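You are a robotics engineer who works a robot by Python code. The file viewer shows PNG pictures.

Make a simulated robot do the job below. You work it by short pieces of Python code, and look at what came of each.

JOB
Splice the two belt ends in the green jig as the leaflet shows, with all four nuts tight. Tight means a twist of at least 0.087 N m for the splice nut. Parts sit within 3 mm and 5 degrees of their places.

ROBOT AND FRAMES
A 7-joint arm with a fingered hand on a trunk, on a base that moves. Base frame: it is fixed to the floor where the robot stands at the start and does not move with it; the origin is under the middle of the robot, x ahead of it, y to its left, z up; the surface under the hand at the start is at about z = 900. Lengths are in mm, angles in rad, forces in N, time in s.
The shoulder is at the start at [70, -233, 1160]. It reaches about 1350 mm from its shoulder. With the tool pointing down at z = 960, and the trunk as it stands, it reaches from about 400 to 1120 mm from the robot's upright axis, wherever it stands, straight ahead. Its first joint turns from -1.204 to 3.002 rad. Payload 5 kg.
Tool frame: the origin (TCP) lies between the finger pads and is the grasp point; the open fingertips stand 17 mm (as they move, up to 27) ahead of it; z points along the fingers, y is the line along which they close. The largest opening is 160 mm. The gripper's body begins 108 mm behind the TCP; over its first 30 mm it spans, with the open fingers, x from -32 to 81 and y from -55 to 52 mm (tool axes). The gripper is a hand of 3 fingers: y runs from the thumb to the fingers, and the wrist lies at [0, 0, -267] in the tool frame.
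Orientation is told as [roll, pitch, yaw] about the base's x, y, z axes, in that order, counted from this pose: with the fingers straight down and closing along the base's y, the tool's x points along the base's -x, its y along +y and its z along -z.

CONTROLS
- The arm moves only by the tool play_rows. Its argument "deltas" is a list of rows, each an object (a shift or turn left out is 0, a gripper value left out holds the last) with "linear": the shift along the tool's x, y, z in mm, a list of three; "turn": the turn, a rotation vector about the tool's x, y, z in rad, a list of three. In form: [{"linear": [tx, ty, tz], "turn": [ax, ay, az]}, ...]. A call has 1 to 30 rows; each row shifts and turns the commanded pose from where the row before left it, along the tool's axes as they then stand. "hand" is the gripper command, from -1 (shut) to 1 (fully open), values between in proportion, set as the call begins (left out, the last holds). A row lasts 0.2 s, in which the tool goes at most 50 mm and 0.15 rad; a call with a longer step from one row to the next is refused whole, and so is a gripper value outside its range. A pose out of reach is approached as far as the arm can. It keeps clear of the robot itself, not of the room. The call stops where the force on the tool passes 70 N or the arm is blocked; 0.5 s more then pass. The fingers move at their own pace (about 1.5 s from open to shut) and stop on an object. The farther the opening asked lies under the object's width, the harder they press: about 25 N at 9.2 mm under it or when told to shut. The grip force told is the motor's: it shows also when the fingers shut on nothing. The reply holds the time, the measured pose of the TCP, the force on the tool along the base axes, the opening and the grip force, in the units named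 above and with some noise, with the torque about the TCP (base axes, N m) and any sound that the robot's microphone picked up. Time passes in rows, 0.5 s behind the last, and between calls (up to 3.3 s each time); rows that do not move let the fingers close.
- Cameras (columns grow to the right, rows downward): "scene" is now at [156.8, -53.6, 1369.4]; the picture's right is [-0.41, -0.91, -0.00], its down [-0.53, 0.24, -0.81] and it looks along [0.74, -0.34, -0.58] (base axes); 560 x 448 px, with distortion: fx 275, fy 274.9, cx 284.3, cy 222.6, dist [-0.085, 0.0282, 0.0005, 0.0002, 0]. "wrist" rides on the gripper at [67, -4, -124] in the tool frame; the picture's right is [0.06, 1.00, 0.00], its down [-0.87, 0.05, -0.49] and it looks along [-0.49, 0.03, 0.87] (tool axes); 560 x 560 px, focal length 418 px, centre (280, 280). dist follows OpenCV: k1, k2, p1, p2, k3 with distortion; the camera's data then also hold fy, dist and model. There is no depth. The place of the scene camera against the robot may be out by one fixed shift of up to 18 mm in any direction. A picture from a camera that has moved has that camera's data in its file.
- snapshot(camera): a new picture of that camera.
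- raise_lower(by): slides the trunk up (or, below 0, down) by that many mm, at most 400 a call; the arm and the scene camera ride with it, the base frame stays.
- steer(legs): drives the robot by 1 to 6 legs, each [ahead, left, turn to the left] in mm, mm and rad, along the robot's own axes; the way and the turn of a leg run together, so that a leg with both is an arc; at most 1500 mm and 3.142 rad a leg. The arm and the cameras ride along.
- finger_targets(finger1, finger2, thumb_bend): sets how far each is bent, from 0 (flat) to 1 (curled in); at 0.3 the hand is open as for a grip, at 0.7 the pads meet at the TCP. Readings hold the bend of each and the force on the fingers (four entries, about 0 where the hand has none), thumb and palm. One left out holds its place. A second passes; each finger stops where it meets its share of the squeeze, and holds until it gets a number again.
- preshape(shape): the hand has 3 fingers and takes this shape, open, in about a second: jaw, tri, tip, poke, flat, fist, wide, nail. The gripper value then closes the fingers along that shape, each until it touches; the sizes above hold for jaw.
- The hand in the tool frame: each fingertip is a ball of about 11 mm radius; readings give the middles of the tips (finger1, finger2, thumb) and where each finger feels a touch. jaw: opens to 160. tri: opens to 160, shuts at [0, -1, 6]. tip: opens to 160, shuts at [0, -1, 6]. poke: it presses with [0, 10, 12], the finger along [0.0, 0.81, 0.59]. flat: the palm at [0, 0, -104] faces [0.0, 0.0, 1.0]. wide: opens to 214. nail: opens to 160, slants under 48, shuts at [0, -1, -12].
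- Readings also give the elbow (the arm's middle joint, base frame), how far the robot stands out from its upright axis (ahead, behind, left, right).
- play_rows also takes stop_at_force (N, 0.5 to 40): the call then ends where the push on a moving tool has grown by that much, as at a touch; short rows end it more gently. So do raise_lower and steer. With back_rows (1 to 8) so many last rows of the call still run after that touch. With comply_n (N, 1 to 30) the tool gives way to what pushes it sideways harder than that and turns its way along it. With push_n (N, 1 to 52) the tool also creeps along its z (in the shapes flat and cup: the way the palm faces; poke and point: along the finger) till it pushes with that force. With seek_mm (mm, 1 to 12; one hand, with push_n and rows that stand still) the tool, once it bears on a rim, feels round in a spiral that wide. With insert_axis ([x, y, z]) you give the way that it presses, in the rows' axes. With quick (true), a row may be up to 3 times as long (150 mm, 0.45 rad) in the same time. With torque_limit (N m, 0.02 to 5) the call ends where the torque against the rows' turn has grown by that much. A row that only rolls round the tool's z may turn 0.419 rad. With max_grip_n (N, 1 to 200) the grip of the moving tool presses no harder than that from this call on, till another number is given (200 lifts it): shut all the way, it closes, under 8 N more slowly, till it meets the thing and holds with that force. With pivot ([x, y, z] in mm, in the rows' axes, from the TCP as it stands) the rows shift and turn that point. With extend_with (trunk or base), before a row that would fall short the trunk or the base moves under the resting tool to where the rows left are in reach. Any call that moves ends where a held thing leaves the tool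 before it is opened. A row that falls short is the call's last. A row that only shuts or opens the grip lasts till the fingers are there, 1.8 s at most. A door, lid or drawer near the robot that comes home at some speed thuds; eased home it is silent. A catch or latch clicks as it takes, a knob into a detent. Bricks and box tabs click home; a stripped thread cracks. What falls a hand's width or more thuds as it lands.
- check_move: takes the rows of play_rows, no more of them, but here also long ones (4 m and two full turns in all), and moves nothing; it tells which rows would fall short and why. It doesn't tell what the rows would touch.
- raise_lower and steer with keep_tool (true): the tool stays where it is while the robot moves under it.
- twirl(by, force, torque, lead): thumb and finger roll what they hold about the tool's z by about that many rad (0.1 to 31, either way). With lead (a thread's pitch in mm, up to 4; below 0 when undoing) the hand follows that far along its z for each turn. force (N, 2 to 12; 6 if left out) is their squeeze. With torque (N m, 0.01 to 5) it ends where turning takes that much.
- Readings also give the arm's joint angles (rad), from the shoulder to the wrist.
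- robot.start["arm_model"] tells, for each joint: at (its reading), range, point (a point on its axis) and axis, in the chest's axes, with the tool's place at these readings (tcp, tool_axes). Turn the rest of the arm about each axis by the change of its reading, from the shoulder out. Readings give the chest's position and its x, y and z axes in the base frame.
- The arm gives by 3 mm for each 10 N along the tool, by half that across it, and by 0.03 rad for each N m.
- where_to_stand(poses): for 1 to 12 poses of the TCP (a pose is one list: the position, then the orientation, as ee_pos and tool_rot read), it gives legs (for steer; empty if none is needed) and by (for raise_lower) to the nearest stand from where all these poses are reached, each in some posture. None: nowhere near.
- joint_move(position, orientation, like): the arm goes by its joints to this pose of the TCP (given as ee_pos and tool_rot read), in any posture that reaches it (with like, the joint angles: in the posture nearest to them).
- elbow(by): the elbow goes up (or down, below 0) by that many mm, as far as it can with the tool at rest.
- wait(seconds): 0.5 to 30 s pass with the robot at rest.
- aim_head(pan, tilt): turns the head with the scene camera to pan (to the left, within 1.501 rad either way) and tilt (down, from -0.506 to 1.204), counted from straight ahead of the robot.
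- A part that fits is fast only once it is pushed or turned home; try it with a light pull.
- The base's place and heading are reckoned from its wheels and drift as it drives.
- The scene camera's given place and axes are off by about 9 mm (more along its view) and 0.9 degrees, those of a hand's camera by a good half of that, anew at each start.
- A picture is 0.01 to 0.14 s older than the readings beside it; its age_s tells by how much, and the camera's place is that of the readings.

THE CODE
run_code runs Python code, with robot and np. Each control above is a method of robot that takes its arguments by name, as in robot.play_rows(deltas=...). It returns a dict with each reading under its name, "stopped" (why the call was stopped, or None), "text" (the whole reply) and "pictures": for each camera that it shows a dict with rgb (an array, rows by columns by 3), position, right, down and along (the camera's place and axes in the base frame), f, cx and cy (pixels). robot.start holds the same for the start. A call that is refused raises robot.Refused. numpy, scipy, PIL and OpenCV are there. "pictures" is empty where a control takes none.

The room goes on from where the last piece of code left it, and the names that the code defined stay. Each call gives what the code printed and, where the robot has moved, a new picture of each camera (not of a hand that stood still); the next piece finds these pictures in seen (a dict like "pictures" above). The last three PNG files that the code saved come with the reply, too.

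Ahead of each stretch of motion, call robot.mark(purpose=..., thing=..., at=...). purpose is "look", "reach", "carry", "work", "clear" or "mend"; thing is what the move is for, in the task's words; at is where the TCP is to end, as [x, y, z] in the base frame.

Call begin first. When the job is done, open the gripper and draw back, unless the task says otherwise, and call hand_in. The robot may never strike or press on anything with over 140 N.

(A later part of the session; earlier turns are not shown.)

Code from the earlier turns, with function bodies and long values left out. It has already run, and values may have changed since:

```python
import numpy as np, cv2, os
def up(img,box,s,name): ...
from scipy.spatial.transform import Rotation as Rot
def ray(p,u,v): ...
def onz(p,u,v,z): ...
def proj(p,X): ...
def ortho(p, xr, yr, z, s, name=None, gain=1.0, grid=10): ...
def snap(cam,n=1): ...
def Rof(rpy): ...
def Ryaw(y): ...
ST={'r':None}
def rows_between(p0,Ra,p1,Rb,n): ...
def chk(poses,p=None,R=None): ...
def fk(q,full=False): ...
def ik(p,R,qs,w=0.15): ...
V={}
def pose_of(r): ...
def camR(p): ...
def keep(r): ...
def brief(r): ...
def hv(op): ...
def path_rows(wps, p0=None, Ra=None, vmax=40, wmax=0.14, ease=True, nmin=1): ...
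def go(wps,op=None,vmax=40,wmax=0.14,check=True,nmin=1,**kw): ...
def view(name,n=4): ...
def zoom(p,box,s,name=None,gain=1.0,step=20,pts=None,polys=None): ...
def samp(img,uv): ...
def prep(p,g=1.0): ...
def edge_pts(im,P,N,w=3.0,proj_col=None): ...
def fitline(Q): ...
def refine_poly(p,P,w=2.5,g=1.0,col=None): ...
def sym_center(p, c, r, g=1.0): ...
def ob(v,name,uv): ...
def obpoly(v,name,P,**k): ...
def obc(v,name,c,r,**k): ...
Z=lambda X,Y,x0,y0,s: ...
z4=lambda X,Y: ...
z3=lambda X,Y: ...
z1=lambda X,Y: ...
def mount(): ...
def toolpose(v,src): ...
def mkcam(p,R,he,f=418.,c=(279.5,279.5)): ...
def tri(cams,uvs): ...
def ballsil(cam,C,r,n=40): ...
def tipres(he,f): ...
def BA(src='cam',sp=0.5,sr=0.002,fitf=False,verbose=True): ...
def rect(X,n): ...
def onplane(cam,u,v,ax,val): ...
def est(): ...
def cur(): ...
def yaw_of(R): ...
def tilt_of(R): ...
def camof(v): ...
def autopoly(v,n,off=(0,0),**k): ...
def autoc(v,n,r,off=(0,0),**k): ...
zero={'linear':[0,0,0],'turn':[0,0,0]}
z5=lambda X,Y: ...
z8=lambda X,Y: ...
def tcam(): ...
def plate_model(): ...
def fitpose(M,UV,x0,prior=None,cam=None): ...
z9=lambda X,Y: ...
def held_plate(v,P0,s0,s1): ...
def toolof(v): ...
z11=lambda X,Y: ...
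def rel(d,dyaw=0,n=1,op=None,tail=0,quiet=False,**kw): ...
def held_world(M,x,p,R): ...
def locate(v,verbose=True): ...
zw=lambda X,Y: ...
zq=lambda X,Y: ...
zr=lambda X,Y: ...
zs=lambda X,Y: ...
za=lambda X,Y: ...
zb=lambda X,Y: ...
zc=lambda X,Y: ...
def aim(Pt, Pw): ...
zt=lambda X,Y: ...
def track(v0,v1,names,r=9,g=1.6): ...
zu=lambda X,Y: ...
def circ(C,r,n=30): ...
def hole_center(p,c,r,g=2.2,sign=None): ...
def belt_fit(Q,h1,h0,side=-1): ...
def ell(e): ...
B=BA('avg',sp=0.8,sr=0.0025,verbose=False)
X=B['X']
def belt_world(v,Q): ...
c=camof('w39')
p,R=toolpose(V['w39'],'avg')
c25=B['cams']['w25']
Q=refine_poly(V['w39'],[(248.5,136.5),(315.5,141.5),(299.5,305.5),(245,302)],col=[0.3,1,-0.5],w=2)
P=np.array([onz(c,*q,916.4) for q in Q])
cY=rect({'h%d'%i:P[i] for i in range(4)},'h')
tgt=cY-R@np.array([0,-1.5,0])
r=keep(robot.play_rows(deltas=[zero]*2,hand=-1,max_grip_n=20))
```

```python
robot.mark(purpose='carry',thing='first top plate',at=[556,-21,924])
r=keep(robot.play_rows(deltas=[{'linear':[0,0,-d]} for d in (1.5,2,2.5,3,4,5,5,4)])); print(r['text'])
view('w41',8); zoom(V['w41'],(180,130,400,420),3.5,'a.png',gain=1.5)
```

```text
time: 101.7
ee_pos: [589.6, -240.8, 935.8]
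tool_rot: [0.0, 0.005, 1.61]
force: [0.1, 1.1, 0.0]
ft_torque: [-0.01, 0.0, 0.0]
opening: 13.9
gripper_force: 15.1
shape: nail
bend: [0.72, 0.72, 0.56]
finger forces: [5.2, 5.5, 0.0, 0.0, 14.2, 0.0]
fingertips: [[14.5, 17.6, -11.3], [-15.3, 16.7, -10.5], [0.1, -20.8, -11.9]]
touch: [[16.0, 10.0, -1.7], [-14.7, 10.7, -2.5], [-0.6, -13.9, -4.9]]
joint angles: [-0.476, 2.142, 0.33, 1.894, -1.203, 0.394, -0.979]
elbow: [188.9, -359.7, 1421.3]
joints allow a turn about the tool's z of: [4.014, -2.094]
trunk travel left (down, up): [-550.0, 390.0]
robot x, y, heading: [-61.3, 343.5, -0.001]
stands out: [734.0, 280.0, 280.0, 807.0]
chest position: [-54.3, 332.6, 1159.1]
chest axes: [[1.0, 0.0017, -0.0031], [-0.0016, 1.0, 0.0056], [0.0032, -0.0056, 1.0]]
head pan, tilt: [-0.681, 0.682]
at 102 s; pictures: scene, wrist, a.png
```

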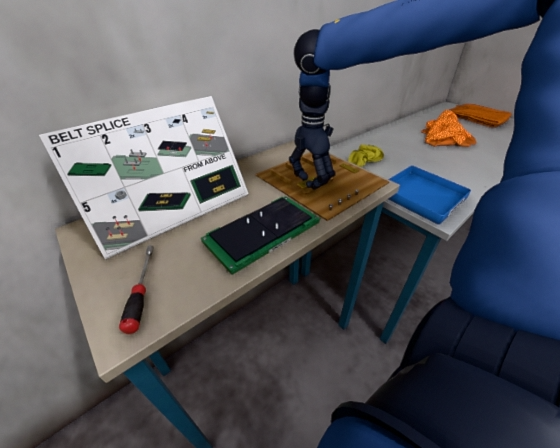

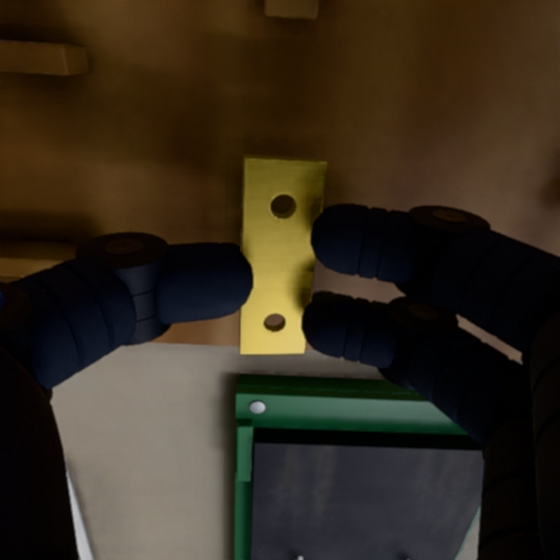

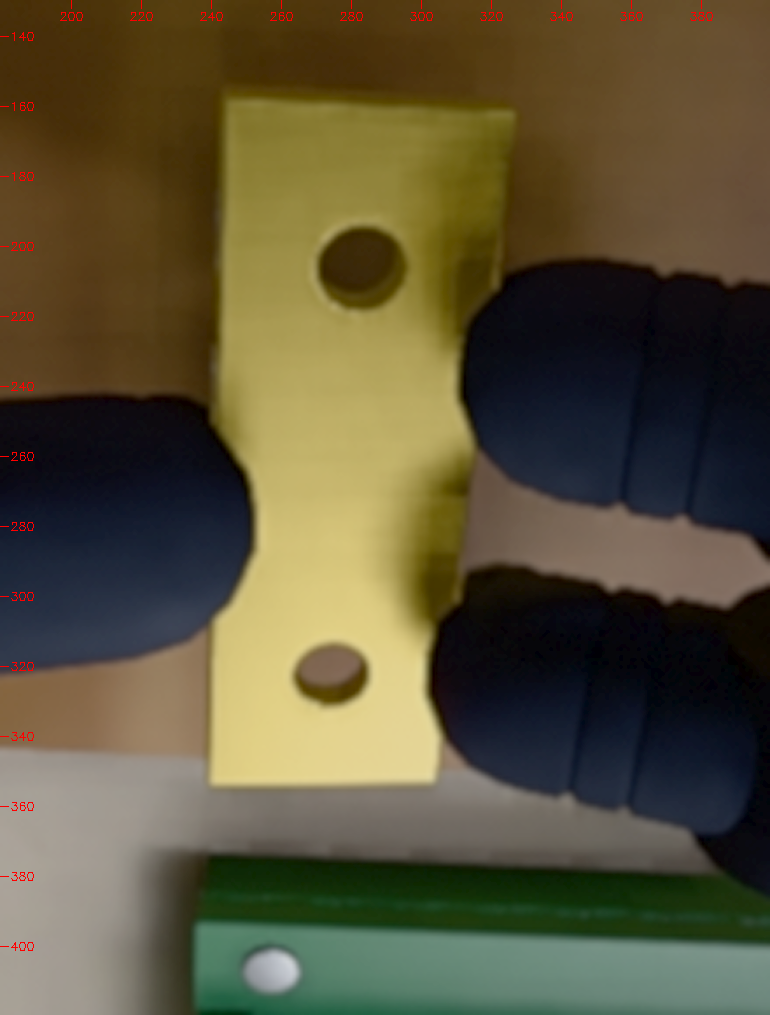

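```python
rel([-2,10,19],0,n=4,max_grip_n=24)
print(ST['r'].get('touch'),ST['r']['finger forces'])
view('w42',8); zoom(V['w42'],(180,130,400,420),3.5,'a.png',gain=1.5)
```

```text
{'time': 103.0, 'stopped': None, 'ee_pos': [586.6, -230.2, 954.7], 'tool_rot': [0.0, 0.005, 1.61], 'force': [-0.6, -0.1, 0.1], 'ft_torque': [0.0, 0.02, 0.0], 'opening': 13.2, 'gripper_force': 24.2}
[[16.0, 10.1, -0.4], [-15.7, 10.0, -1.7], [-0.2, -13.2, -4.4]] [9.9, 9.7, 0.0, 0.1, 25.0, 0.0]
at 103 s; pictures: scene, wrist, a.png
```

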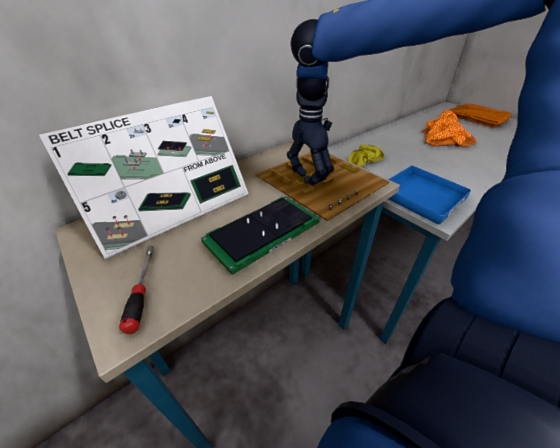

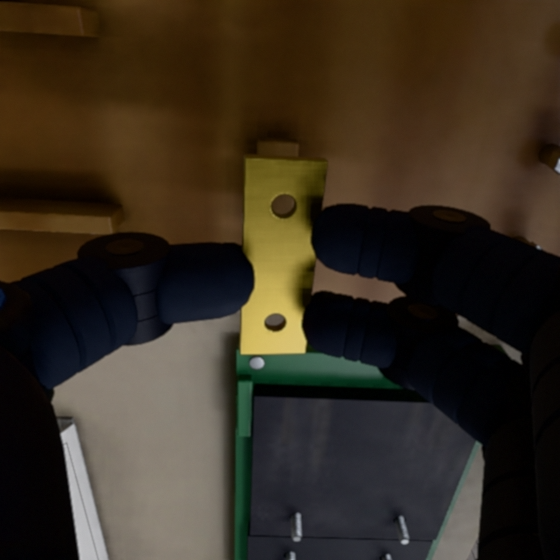

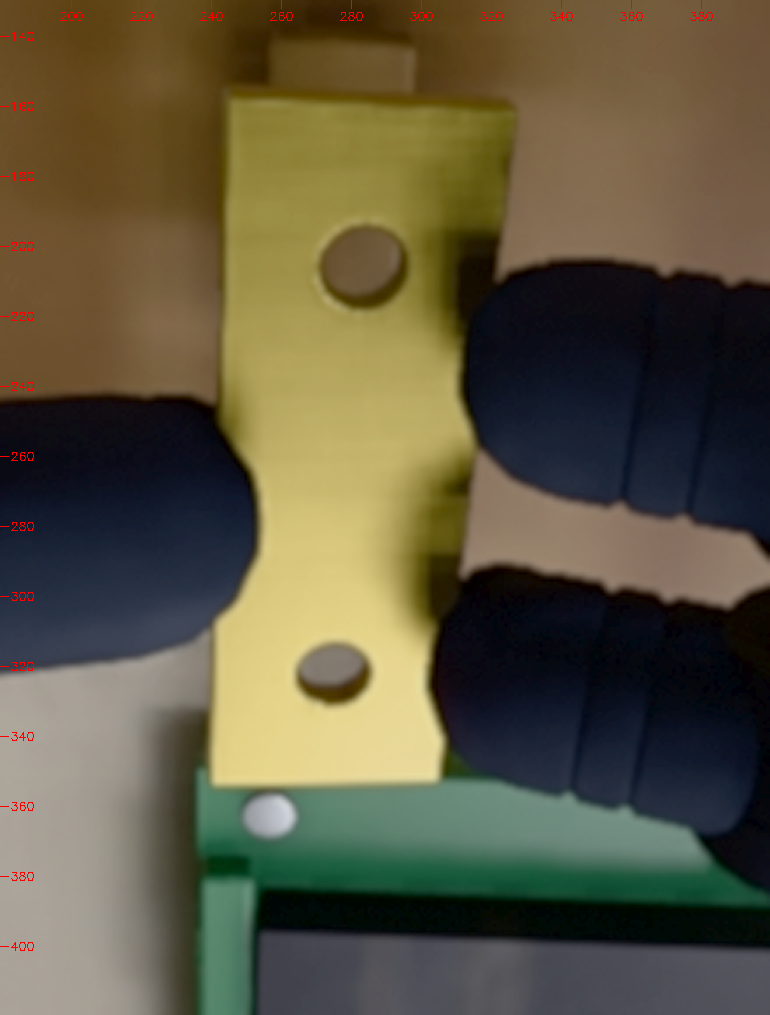

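```python
YL,YW,YS=70.0,24.0,42.0
def ymodel(): return np.array([[YL/2,-YW/2,0],[YL/2,YW/2,0],[-YL/2,YW/2,0],[-YL/2,-YW/2,0],[YS/2,0,0],[-YS/2,0,0]])
z9=lambda X,Y:Z(X,Y,180,130,3.5)
def yfit(v,c4,hh,x0=[0,-2,-3,0,0,0]):
    a,ea=hole_center(V[v],hh[0],(12.3,11.7),g=1.3,sign=1); b,eb=hole_center(V[v],hh[1],(10.5,8.6),g=1.3,sign=1)
    print(ea,eb)
    x=fitpose(ymodel(),np.vstack([c4,a,b]),x0)
    P=ymodel()@Rot.from_rotvec(x[3:]).as_matrix().T+x[:3]
    zoom(V[v],(200,140,370,380),4,'a.png',gain=1.5,polys=[proj(tcam(),P[:4]),ell(ea),ell(eb)],pts=proj(tcam(),P[4:]))
    return x
yfit('w40',[z9(221,100),z9(521,117),z9(444,804),z9(211,793)],[z9(361,275),z9(333,689)])
xY=yfit('w42',[z9(226,98),z9(517,108),z9(441,782),z9(211,786)],[z9(362,266),z9(333,673)])
```

```text
((283.1520080566406, 208.52297973632812), (24.290346145629883, 25.393192291259766), 89.9117431640625) ((275.10736083984375, 326.3724060058594), (17.47174072265625, 21.405658721923828), 95.31121063232422)
pose [-0.52 -1.25 -4.85] [-0.22 -0.46 -0.44] res [ 0.1 -0.1  0.1  0.1  0.   0.1 -0.1  0.2 -0.4  0.1  0.2 -0.5]
((283.6036376953125, 205.70236206054688), (23.918764114379883, 25.749399185180664), 68.5723648071289) ((274.861572265625, 321.7964782714844), (17.61979866027832, 21.564014434814453), 83.35490417480469)
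pose [-0.76 -1.19 -1.93] [ 6.   -0.84 -0.14] res [ 0.1 -0.4  0.1  0.1 -0.2 -0.1  0.1  0.1 -0.4  0.3  0.4 -0. ]
at 103 s; pictures: a.png
```

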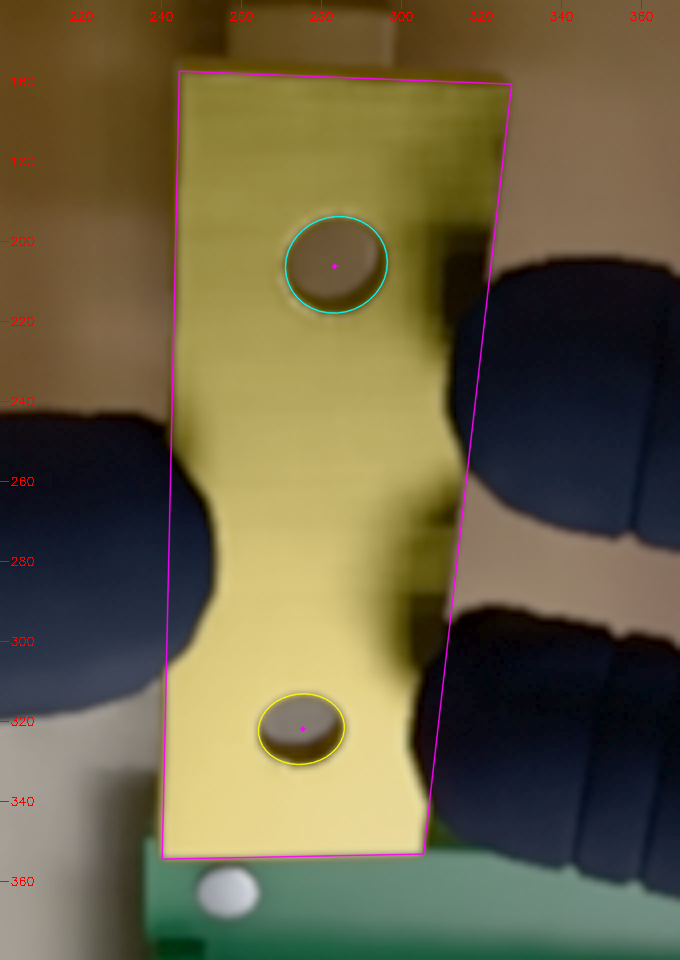

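```python
def place_pose(x,s0,s1,ztop):
    d=s0-s1; yaw=np.degrees(np.arctan2(-d[1],-d[0])); Rd=Ryaw(np.radians(yaw))
    Rt=Rd@Rot.from_rotvec(x[3:]).as_matrix().T; cen=(s0+s1)/2; cen[2]=ztop
    return cen-Rt@x[:3],Rt
pt,Rt=place_pose(xY,X['tP0'],X['tP1'],949); print(pt,yaw_of(Rt),tilt_of(Rt))
go([([pt[0]+5,-70,962],Rt),([pt[0],pt[1]-3,958],Rt),(pt,Rt)],vmax=30)
view('w43',12); print(ST['r'].get('touch'))
c=camof('w43')
zoom(V['w43'],(200,130,520,400),3.8,'a.png',gain=1.5,pts=proj(c,np.array([X[n] for n in ['tP1','tQ1','tP0','tQ0']])))
```

```text
[556.47047687 -22.22927724 947.21502504] 92.43187322521872 [0.10478453 0.01473953]
{'time': 105.2, 'stopped': None, 'ee_pos': [558.1, -23.7, 948.1], 'tool_rot': [0.103, 0.011, 1.618], 'force': [0.1, 0.9, -0.2], 'ft_torque': [0.01, 0.0, -0.01], 'opening': 12.6, 'gripper_force': 24.4}
[[16.2, 9.5, -1.7], [-15.4, 10.2, -0.6], [-0.4, -13.7, -4.6]]
at 105 s; pictures: scene, wrist, a.png
```

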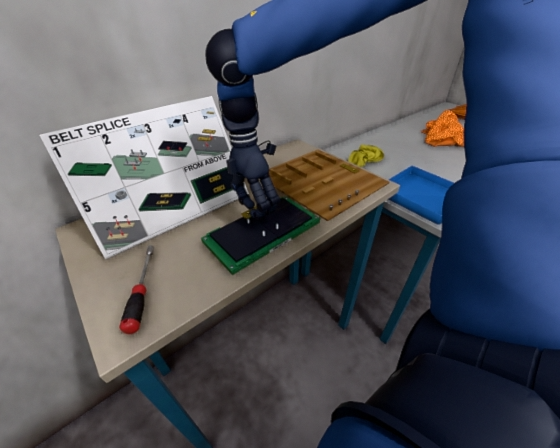

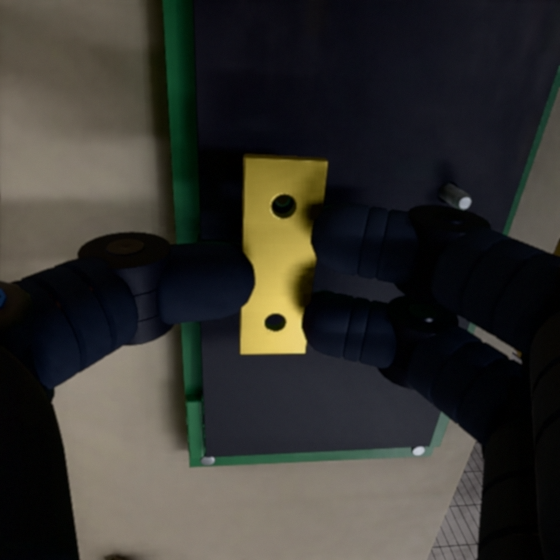

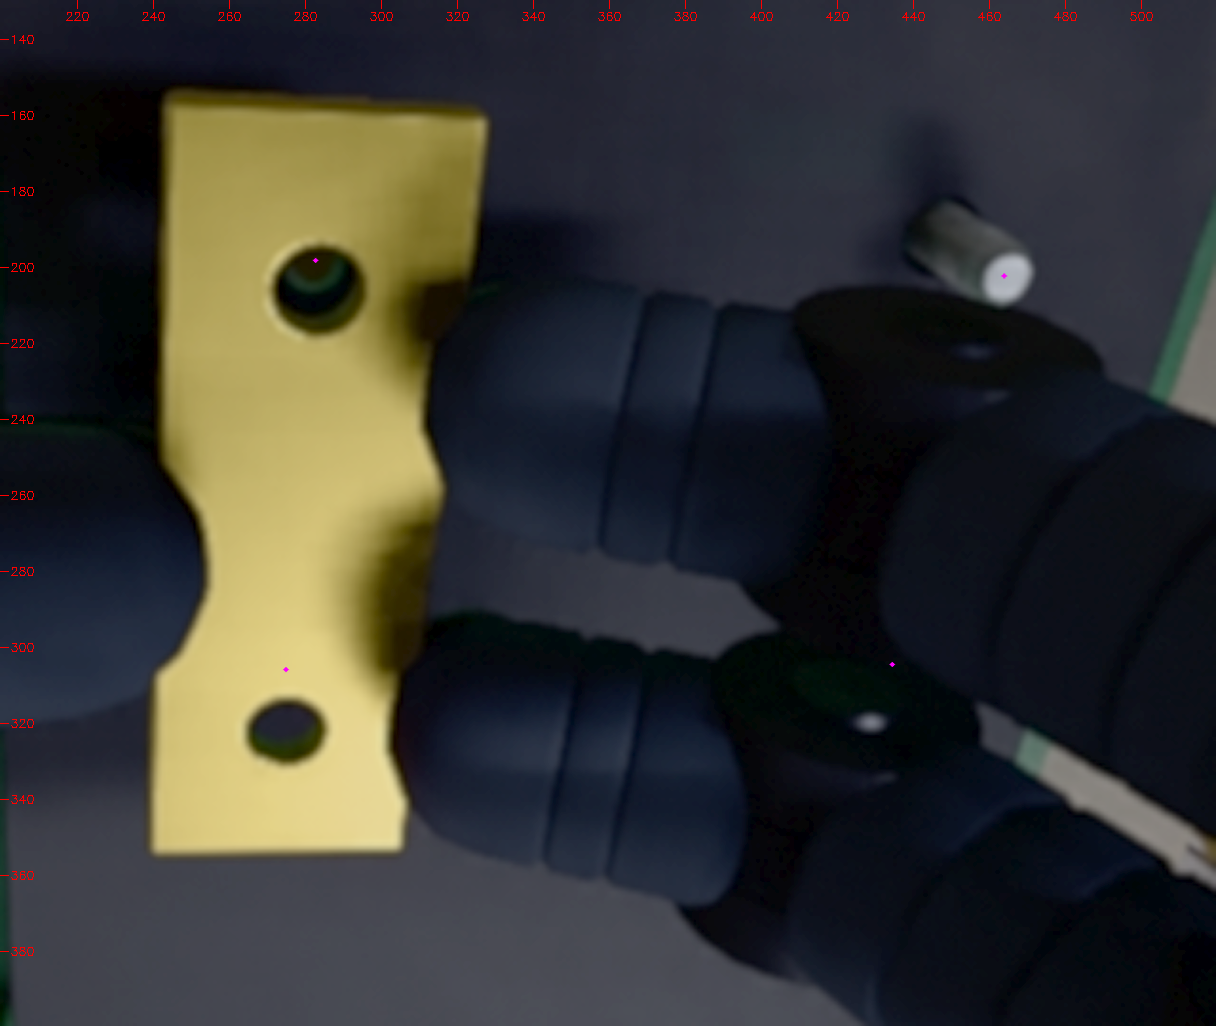

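```python
zv=lambda X,Y:Z(X,Y,200,130,3.8)
xY=yfit('w43',[zv(165,105),zv(489,120),zv(403,851),zv(151,854)],[zv(319,290),zv(287,731)],xY)
obc('w43','tQ0',zv(1007,278),6); ob('w43','tP0',zv(317,256)); autoc('w43','j2',6)
zoom(V['w43'],(180,430,450,480),4.5,'b.png',gain=2,step=10,pts=proj(c,np.array([X[n] for n in ['j2','j3','J2','J3']])))
zoom(V['w43'],(264,186,304,226),16,'c.png',gain=2.5,step=5,polys=[proj(c,circ(X['tP0'],2.2))])
p,R=locate('w43'); Hw=held_world(ymodel(),xY,p,R); print(X['tP0']-Hw[4],X['tP1']-Hw[5],Hw[:4,2])
```

```text
((283.5956726074219, 205.9204864501953), (23.286081314086914, 24.46537208557129), 74.65495300292969) ((274.886962890625, 321.9452209472656), (16.92437744140625, 20.79513168334961), 84.56505584716797)
pose [-0.24 -1.29 -3.45] [ 4.92  0.41 -0.18] res [ 0.4 -0.1  0.  -0.5 -0.2 -0.   0.2 -0.2 -0.6  0.6  0.1  0.3]
w43 tQ0 [464.7 202.6] [ 0.  -0.2]
w43 j2 [423.2 471.2] [ 5.5 22. ]
locate w43 [-0.49  1.14 -2.91] [-0.0616 -0.0023  0.0052] res {'tQ0': [0.8, 0.1], 'tP0': [-0.8, 0.7], 'j2': [0.1, -4.1]} 
 tool [557.31 -22.44 945.24] 93.0 [0.1045 0.0734]
[ -1.35433262   0.46498504 -12.90672778] [-0.85368195  0.51193279 -9.48354032] [951.09440467 951.5492357  945.92949676 945.47466572]
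at 105 s; pictures: a.png, b.png, c.png
```

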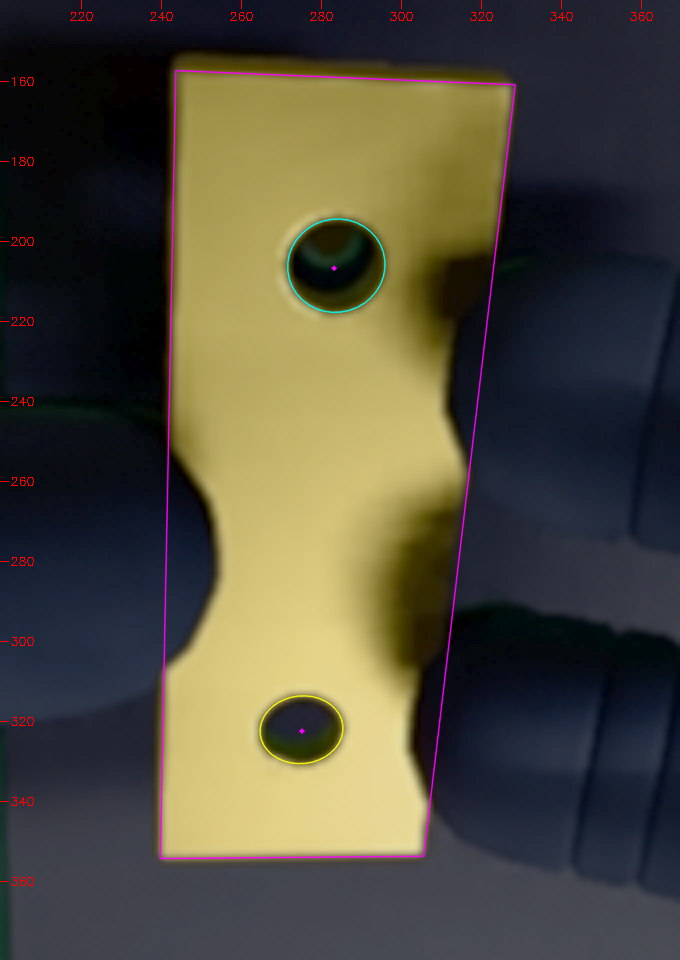

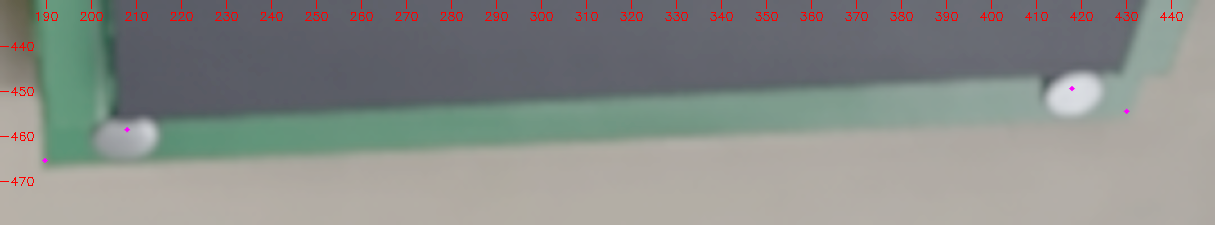

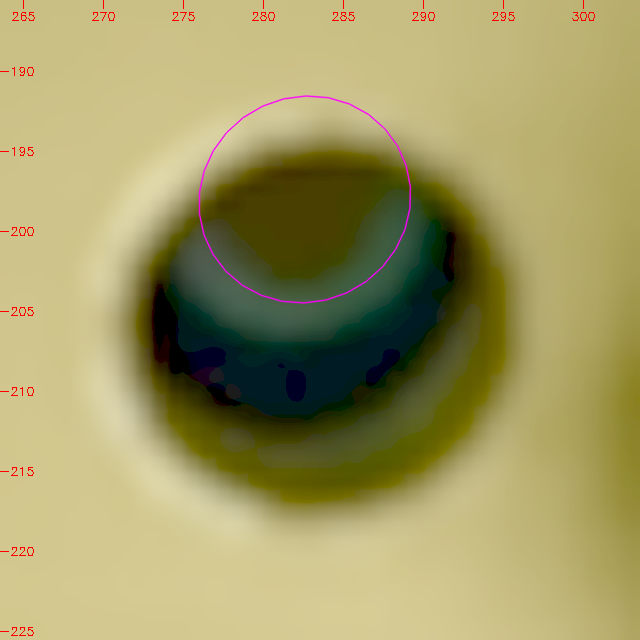

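```python
ob('w43','j2',Z(1074,93,180,430,4.5)); ob('w43','j3',Z(126,137,180,430,4.5)); ob('w43','J3',Z(45,166,180,430,4.5)); ob('w43','tP0',(282.5,197.8))
p,R=locate('w43'); Hw=held_world(ymodel(),xY,p,R); e0=X['tP0']-Hw[4]; e1=X['tP1']-Hw[5]; print(e0,e1,Hw[:4,2])
dyaw=np.degrees((e0[0]-e1[0])/42); print(dyaw)
d=(e0+e1)/2
rel([d[0],d[1],d[2]+6.0],dyaw*0.7,n=2)
view('w44',12)
c=camof('w44')
zoom(V['w44'],(264,186,304,226),16,'c.png',gain=2.5,step=5,polys=[proj(c,circ(X['tP0'],2.2))])
track('w43','w44',['tQ0','j2','j3'],r=7)
p,R=locate('w44'); Hw=held_world(ymodel(),xY,p,R); e0=X['tP0']-Hw[4]; e1=X['tP1']-Hw[5]; print(e0,e1,Hw[:4,2])
```

```text
locate w43 [-0.08  0.15 -0.74] [-0.0013  0.     -0.0004] res {'tQ0': [0.0, -0.3], 'tP0': [0.1, 0.5], 'j2': [0.1, 0.1], 'j3': [0.0, -0.4], 'J3': [-0.3, 0.0]} 
 tool [557.72 -23.43 947.41] 92.68 [0.1038 0.013 ]
[ -1.65850015   1.73174099 -13.83259486] [ -1.38776485   1.63911793 -12.93953773] [951.18701745 951.62160353 950.21874847 949.78416239]
-0.36933309736611736
{'time': 105.9, 'stopped': None, 'ee_pos': [556.6, -21.2, 940.0], 'tool_rot': [0.104, 0.01, 1.611], 'force': [-0.7, 0.3, -1.1], 'ft_torque': [0.01, 0.02, 0.01], 'opening': 12.6, 'gripper_force': 23.8}
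track {'tQ0': [-0.6, 0.1, 0.14], 'j2': [-0.4, 0.4, 0.15], 'j3': [-0.7, 0.9, 0.2]}
locate w44 [-0.38 -0.08 -0.41] [-0.0004  0.0012 -0.0003] res {'tQ0': [-0.0, 0.0], 'j2': [0.1, 0.2], 'j3': [-0.0, -0.3]} 
 tool [556.38 -21.09 939.38] 92.21 [0.1049 0.0109]
[-0.15454836 -0.58681053 -5.75285627] [-0.22572291 -0.69704176 -4.95180442] [943.06357452 943.52423241 942.27471949 941.8140616 ]
at 106 s; pictures: scene, wrist, c.png
```

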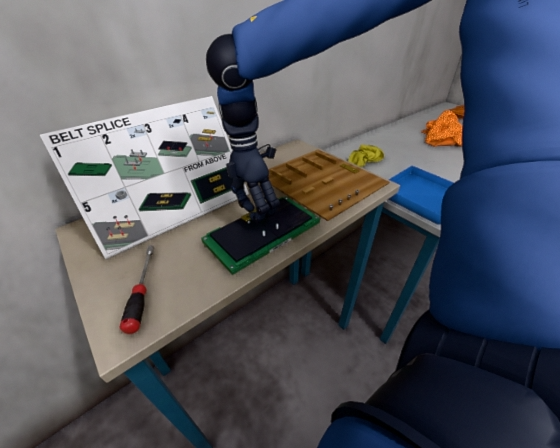

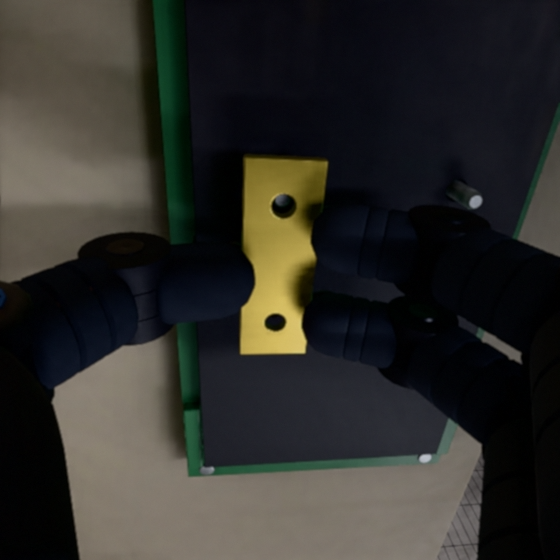

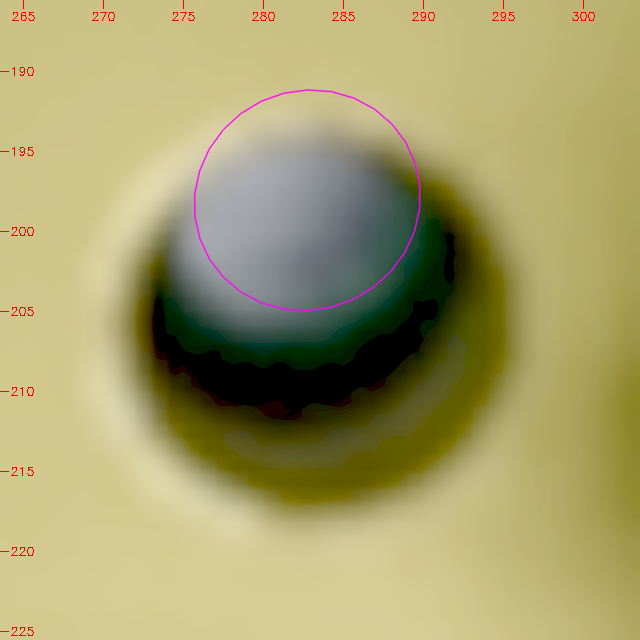

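```python
p,R=est()
rows=[{'linear':(R.T@np.array([-0.1,-0.4,-0.6])).tolist()}]+[{'linear':(R.T@np.array([0,0,-d])).tolist()} for d in (0.8,1,1.2,1.5,2,2.5,2.5,1.5,1.2,1.2,1.2,1.2)]
r=keep(robot.play_rows(deltas=rows,stop_at_force=3.5)); print(r['text'])
view('w45',6); zoom(V['w45'],(200,130,520,400),3.5,'a.png',gain=1.5)
```

```text
time: 109.0
ee_pos: [555.8, -21.6, 925.3]
tool_rot: [0.102, 0.01, 1.611]
force: [-0.4, 0.5, -0.3]
ft_torque: [0.02, 0.01, -0.01]
opening: 12.6
gripper_force: 24.0
shape: nail
bend: [0.72, 0.72, 0.57]
finger forces: [10.2, 10.9, 0.0, 0.0, 31.8, 0.1]
fingertips: [[14.5, 17.6, -11.3], [-15.3, 16.7, -10.5], [0.1, -20.8, -11.9]]
touch: [[17.4, 9.6, -0.5], [-15.0, 9.6, -0.2], [-0.1, -13.9, -4.0]]
joint angles: [-0.658, 2.354, 0.583, 2.121, -1.112, 0.459, -0.51]
elbow: [287.5, -276.0, 1464.2]
joints allow a turn about the tool's z of: [3.491, -2.443]
trunk travel left (down, up): [-550.0, 390.0]
robot x, y, heading: [-61.3, 343.5, -0.001]
stands out: [705.0, 280.0, 280.0, 723.0]
chest position: [-53.0, 335.1, 1158.5]
chest axes: [[1.0, 0.0017, -0.0036], [-0.0017, 1.0, 0.0046], [0.0036, -0.0046, 1.0]]
head pan, tilt: [-0.681, 0.682]
stopped in row 13: the force on the tool changed by as much as was asked; the commanded pose now lies on the row's line, as far along as the tool got
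at 109 s; pictures: scene, wrist, a.png
```

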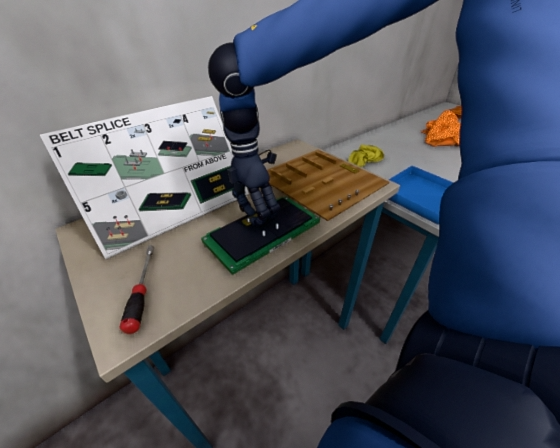

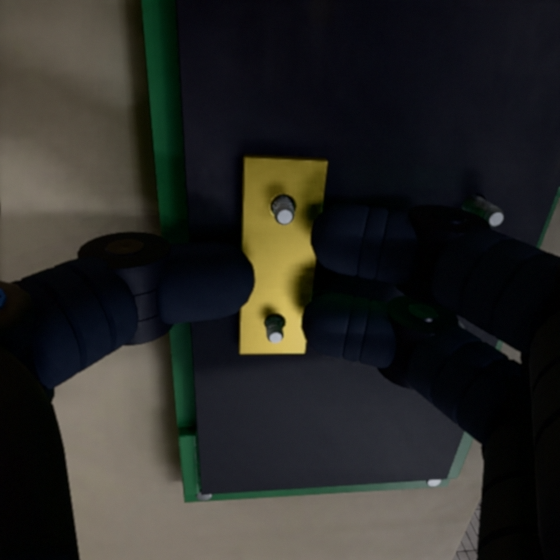

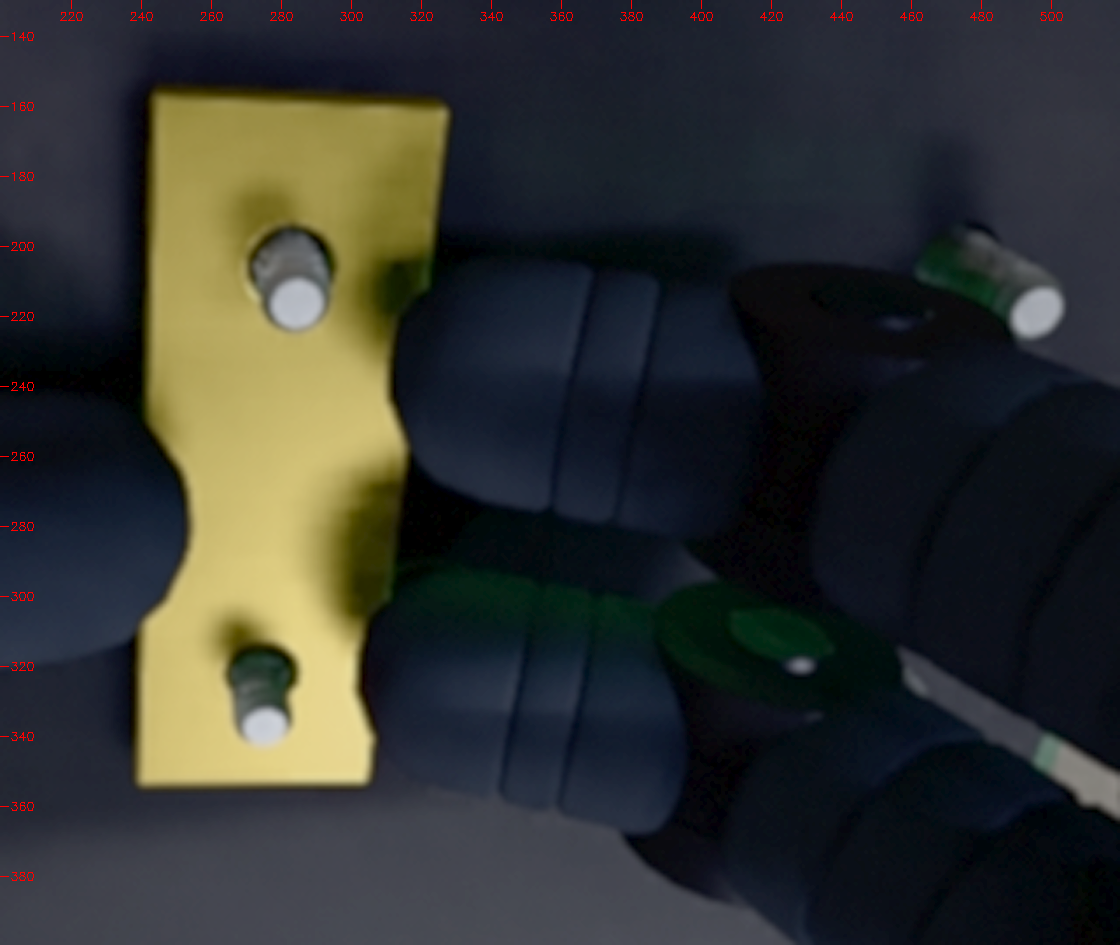

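```python
robot.mark(purpose='clear',thing='first top plate',at=[556,-24,960])
p,R=est()
rows=[zero,zero]+path_rows([(p+[0,0,8],R),(p+[0,-3,38],92.4)],vmax=14)
r=keep(robot.play_rows(deltas=rows,hand=hv(30))); brief(r)
view('w46',8)
robot.mark(purpose='reach',thing='second top plate',at=[610,-454,905])
go([([600,-400,972],12),([610,-453.5,945],2.4)],op=33)
view('w47',10)
zoom(V['w46'],(180,100,480,350),4,'a.png',gain=1.5)
zoom(V['w47'],(140,80,420,360),4,'b.png',gain=1.3)
```

```text
{'time': 111.5, 'stopped': None, 'ee_pos': [555.9, -24.8, 963.4], 'tool_rot': [0.002, 0.006, 1.612], 'force': [-0.2, -0.3, -0.6], 'ft_torque': [0.01, 0.01, -0.01], 'opening': 31.3, 'gripper_force': 0.1}
{'time': 114.5, 'stopped': None, 'ee_pos': [610.7, -456.3, 944.4], 'tool_rot': [0.002, 0.001, 0.043], 'force': [-0.7, -0.9, -0.5], 'ft_torque': [-0.01, 0.02, -0.01], 'opening': 32.6, 'gripper_force': 0.1}
at 114 s; pictures: scene, wrist, a.png, b.png
```

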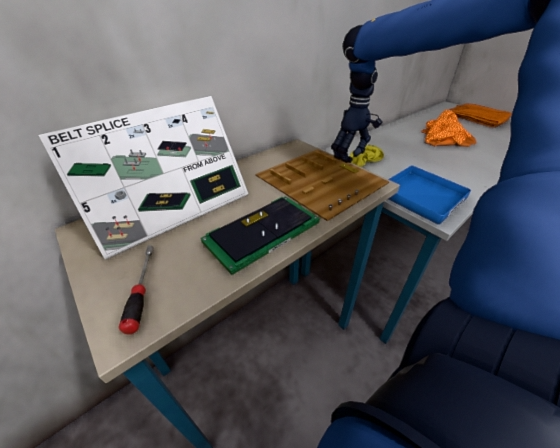

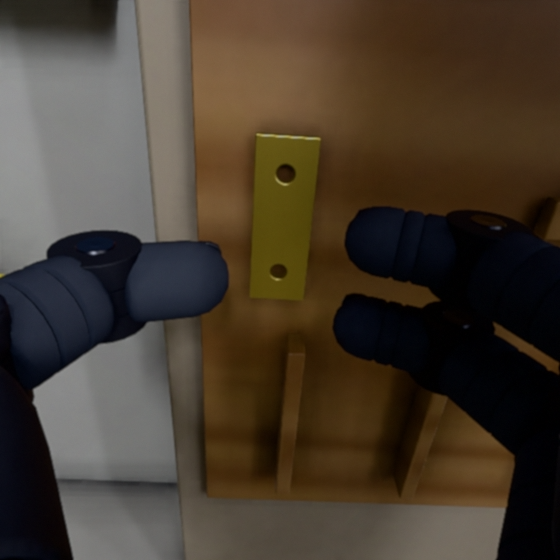

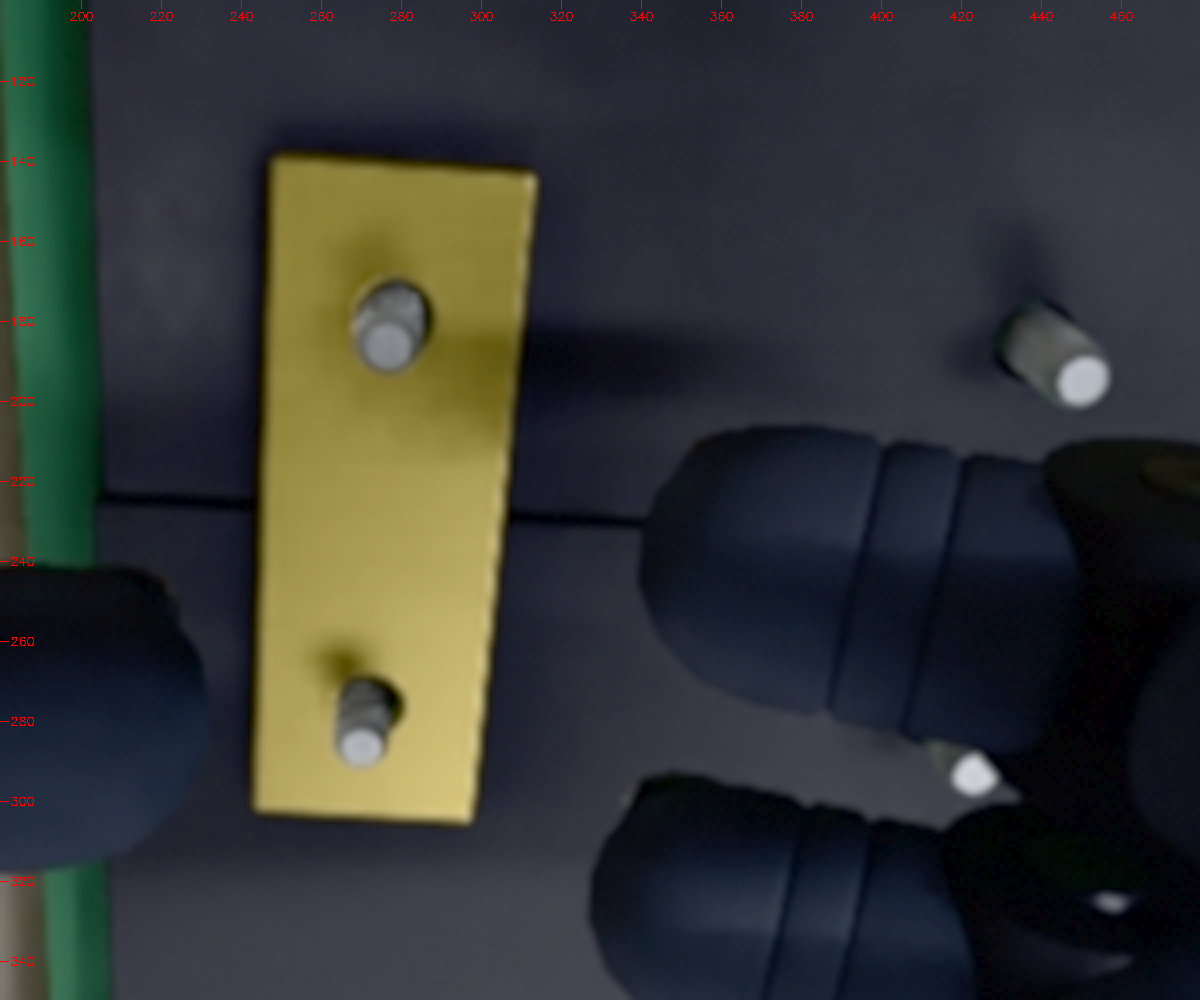

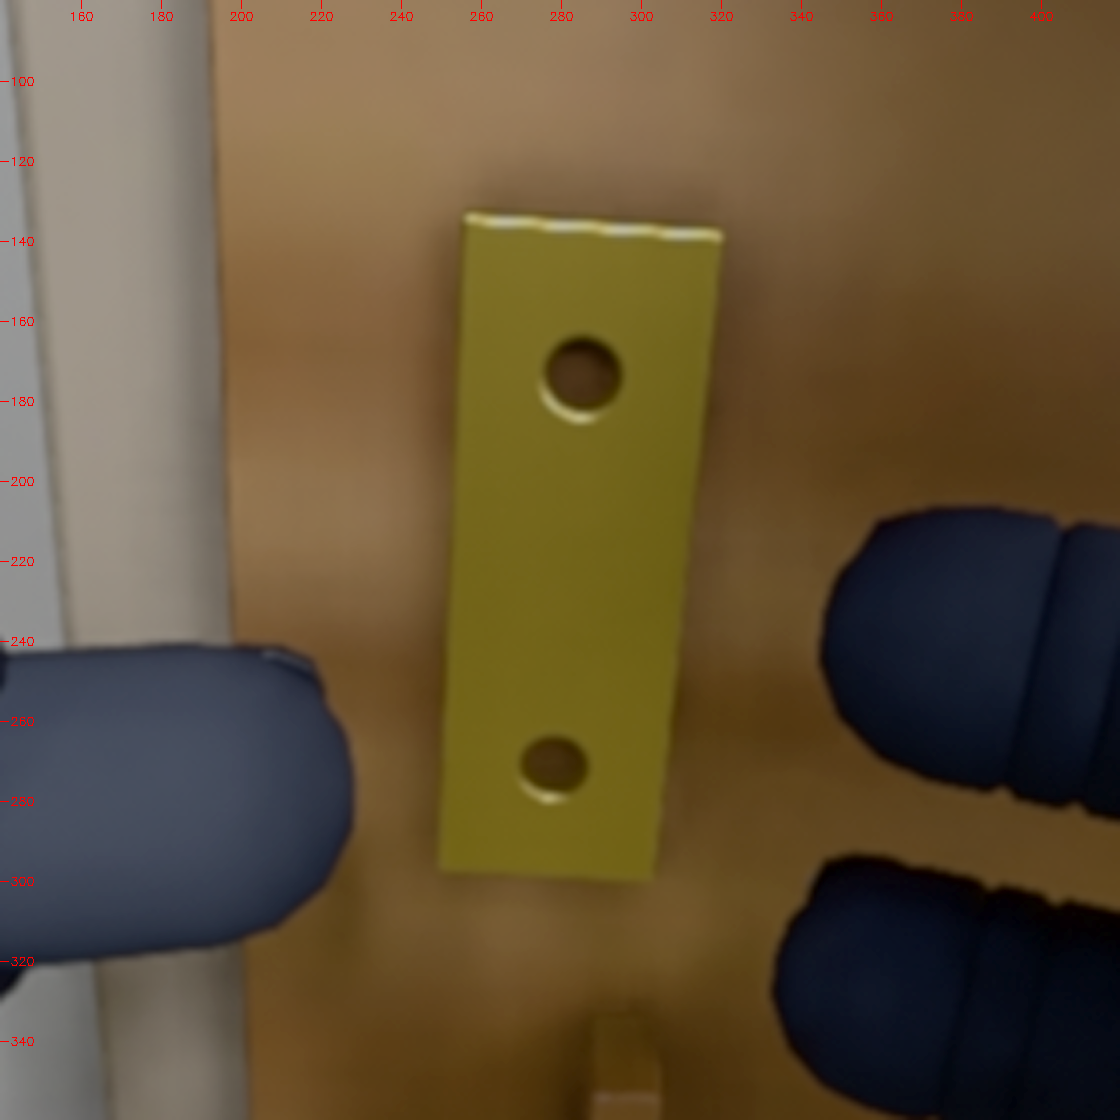

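```python
zw=lambda X,Y:Z(X,Y,140,80,4)
c=camof('w47'); p,R=toolpose(V['w47'],'avg')
Q=refine_poly(V['w47'],[zw(464,213),zw(725,231),zw(653,881),zw(438,869)],col=[-0.5,1,-0.5],w=1.5)
x=fitpose(ymodel()[:4],Q,[0,0,35,0,0,0],prior=np.array([50,50,50,.01,.01,.2]))
P=held_world(ymodel(),x,p,R); cY2=rect({'h%d'%i:P[i] for i in range(4)},'h'); print(p,yaw_of(R),onz(c,197,200,905.5))
yY=np.degrees(np.arctan2(*(P[5]-P[4])[1::-1]))
tgt=cY2-R@np.array([0,-2,0]); tgt[2]=909.5
rel(tgt-p,yY-yaw_of(R),n=4)
r=keep(robot.play_rows(deltas=[zero]*4,push_n=4)); brief(r); print(r.get('touch'),r['finger forces'])
```

```text
pose [-0.53 -0.1  35.75] [ 0.09 -0.31  0.07] res [-0.2 -0.1  0.2  0.2  0.1 -0.  -0.1 -0.1]
h [ 610.81 -455.57  909.06] L 70.0 W 24.0 yaw 2.34
[ 610.31613915 -455.58350055  944.80937017] 2.405601980748293 [ 605.25981417 -490.18922973  905.5       ]
{'time': 115.7, 'stopped': None, 'ee_pos': [611.5, -452.4, 909.0], 'tool_rot': [0.001, 0.001, 0.043], 'force': [0.1, -0.4, -1.0], 'ft_torque': [-0.02, 0.04, -0.01], 'opening': 32.6, 'gripper_force': 0.1}
{'time': 116.8, 'stopped': None, 'ee_pos': [610.5, -452.0, 905.2], 'tool_rot': [0.0, 0.002, 0.046], 'force': [0.2, -0.3, 1.9], 'ft_torque': [-0.04, -0.02, -0.02], 'opening': 32.9, 'gripper_force': 0.1}
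[[14.3, 19.1, -1.1], None, [0.6, -28.7, -0.9]] [0.4, 0.1, 0.1, 0.0, 1.2, 0.1]
at 117 s; pictures: scene, wrist
```

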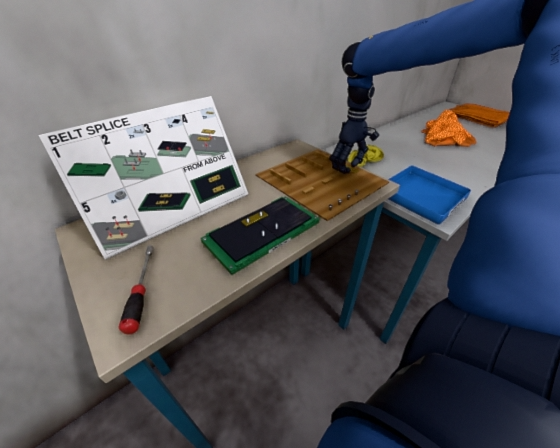

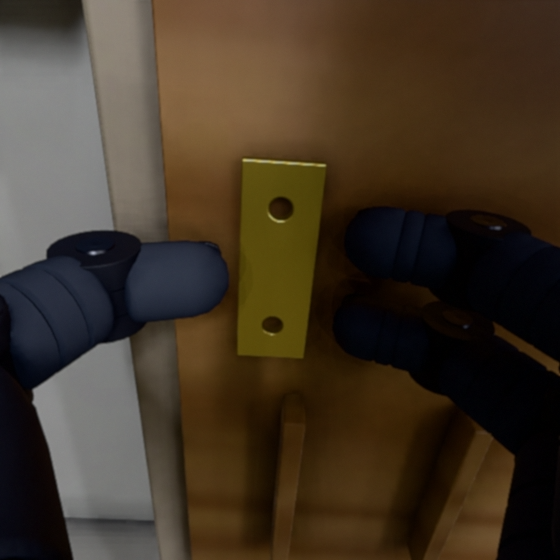

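```python
r=keep(robot.play_rows(deltas=[zero]*4,hand=-1,push_n=4,max_grip_n=24)); brief(r); print(r.get('touch'),r['finger forces'])
robot.mark(purpose='carry',thing='second top plate',at=[492,-25,924])
r=keep(robot.play_rows(deltas=[{'linear':[0,0,-d]} for d in (1.5,2,2.5,3,4,6,8,8,6,4)])); brief(r); print(r.get('touch'),r['finger forces'])
view('w48',8); zoom(V['w48'],(180,130,400,420),3.5,'a.png',gain=1.5)
```

```text
{'time': 118.1, 'stopped': None, 'ee_pos': [610.3, -454.6, 904.7], 'tool_rot': [-0.001, -0.001, 0.045], 'force': [0.4, -0.5, 4.3], 'ft_torque': [0.01, 0.0, 0.03], 'opening': 17.8, 'gripper_force': 5.6}
[[15.3, 10.5, -4.1], [-14.9, 9.7, -5.7], [-0.5, -15.1, -5.4]] [2.7, 1.3, 0.1, 0.1, 5.5, 0.1]
{'time': 120.6, 'stopped': None, 'ee_pos': [609.0, -453.5, 949.1], 'tool_rot': [-0.001, 0.001, 0.045], 'force': [-0.3, -0.4, -0.7], 'ft_torque': [-0.01, 0.02, 0.01], 'opening': 13.8, 'gripper_force': 20.7}
[[16.2, 10.0, -1.6], [-15.8, 10.0, -2.0], [0.8, -13.7, -1.4]] [7.9, 7.9, 0.0, 0.1, 15.8, 0.0]
at 121 s; pictures: scene, wrist, a.png
```

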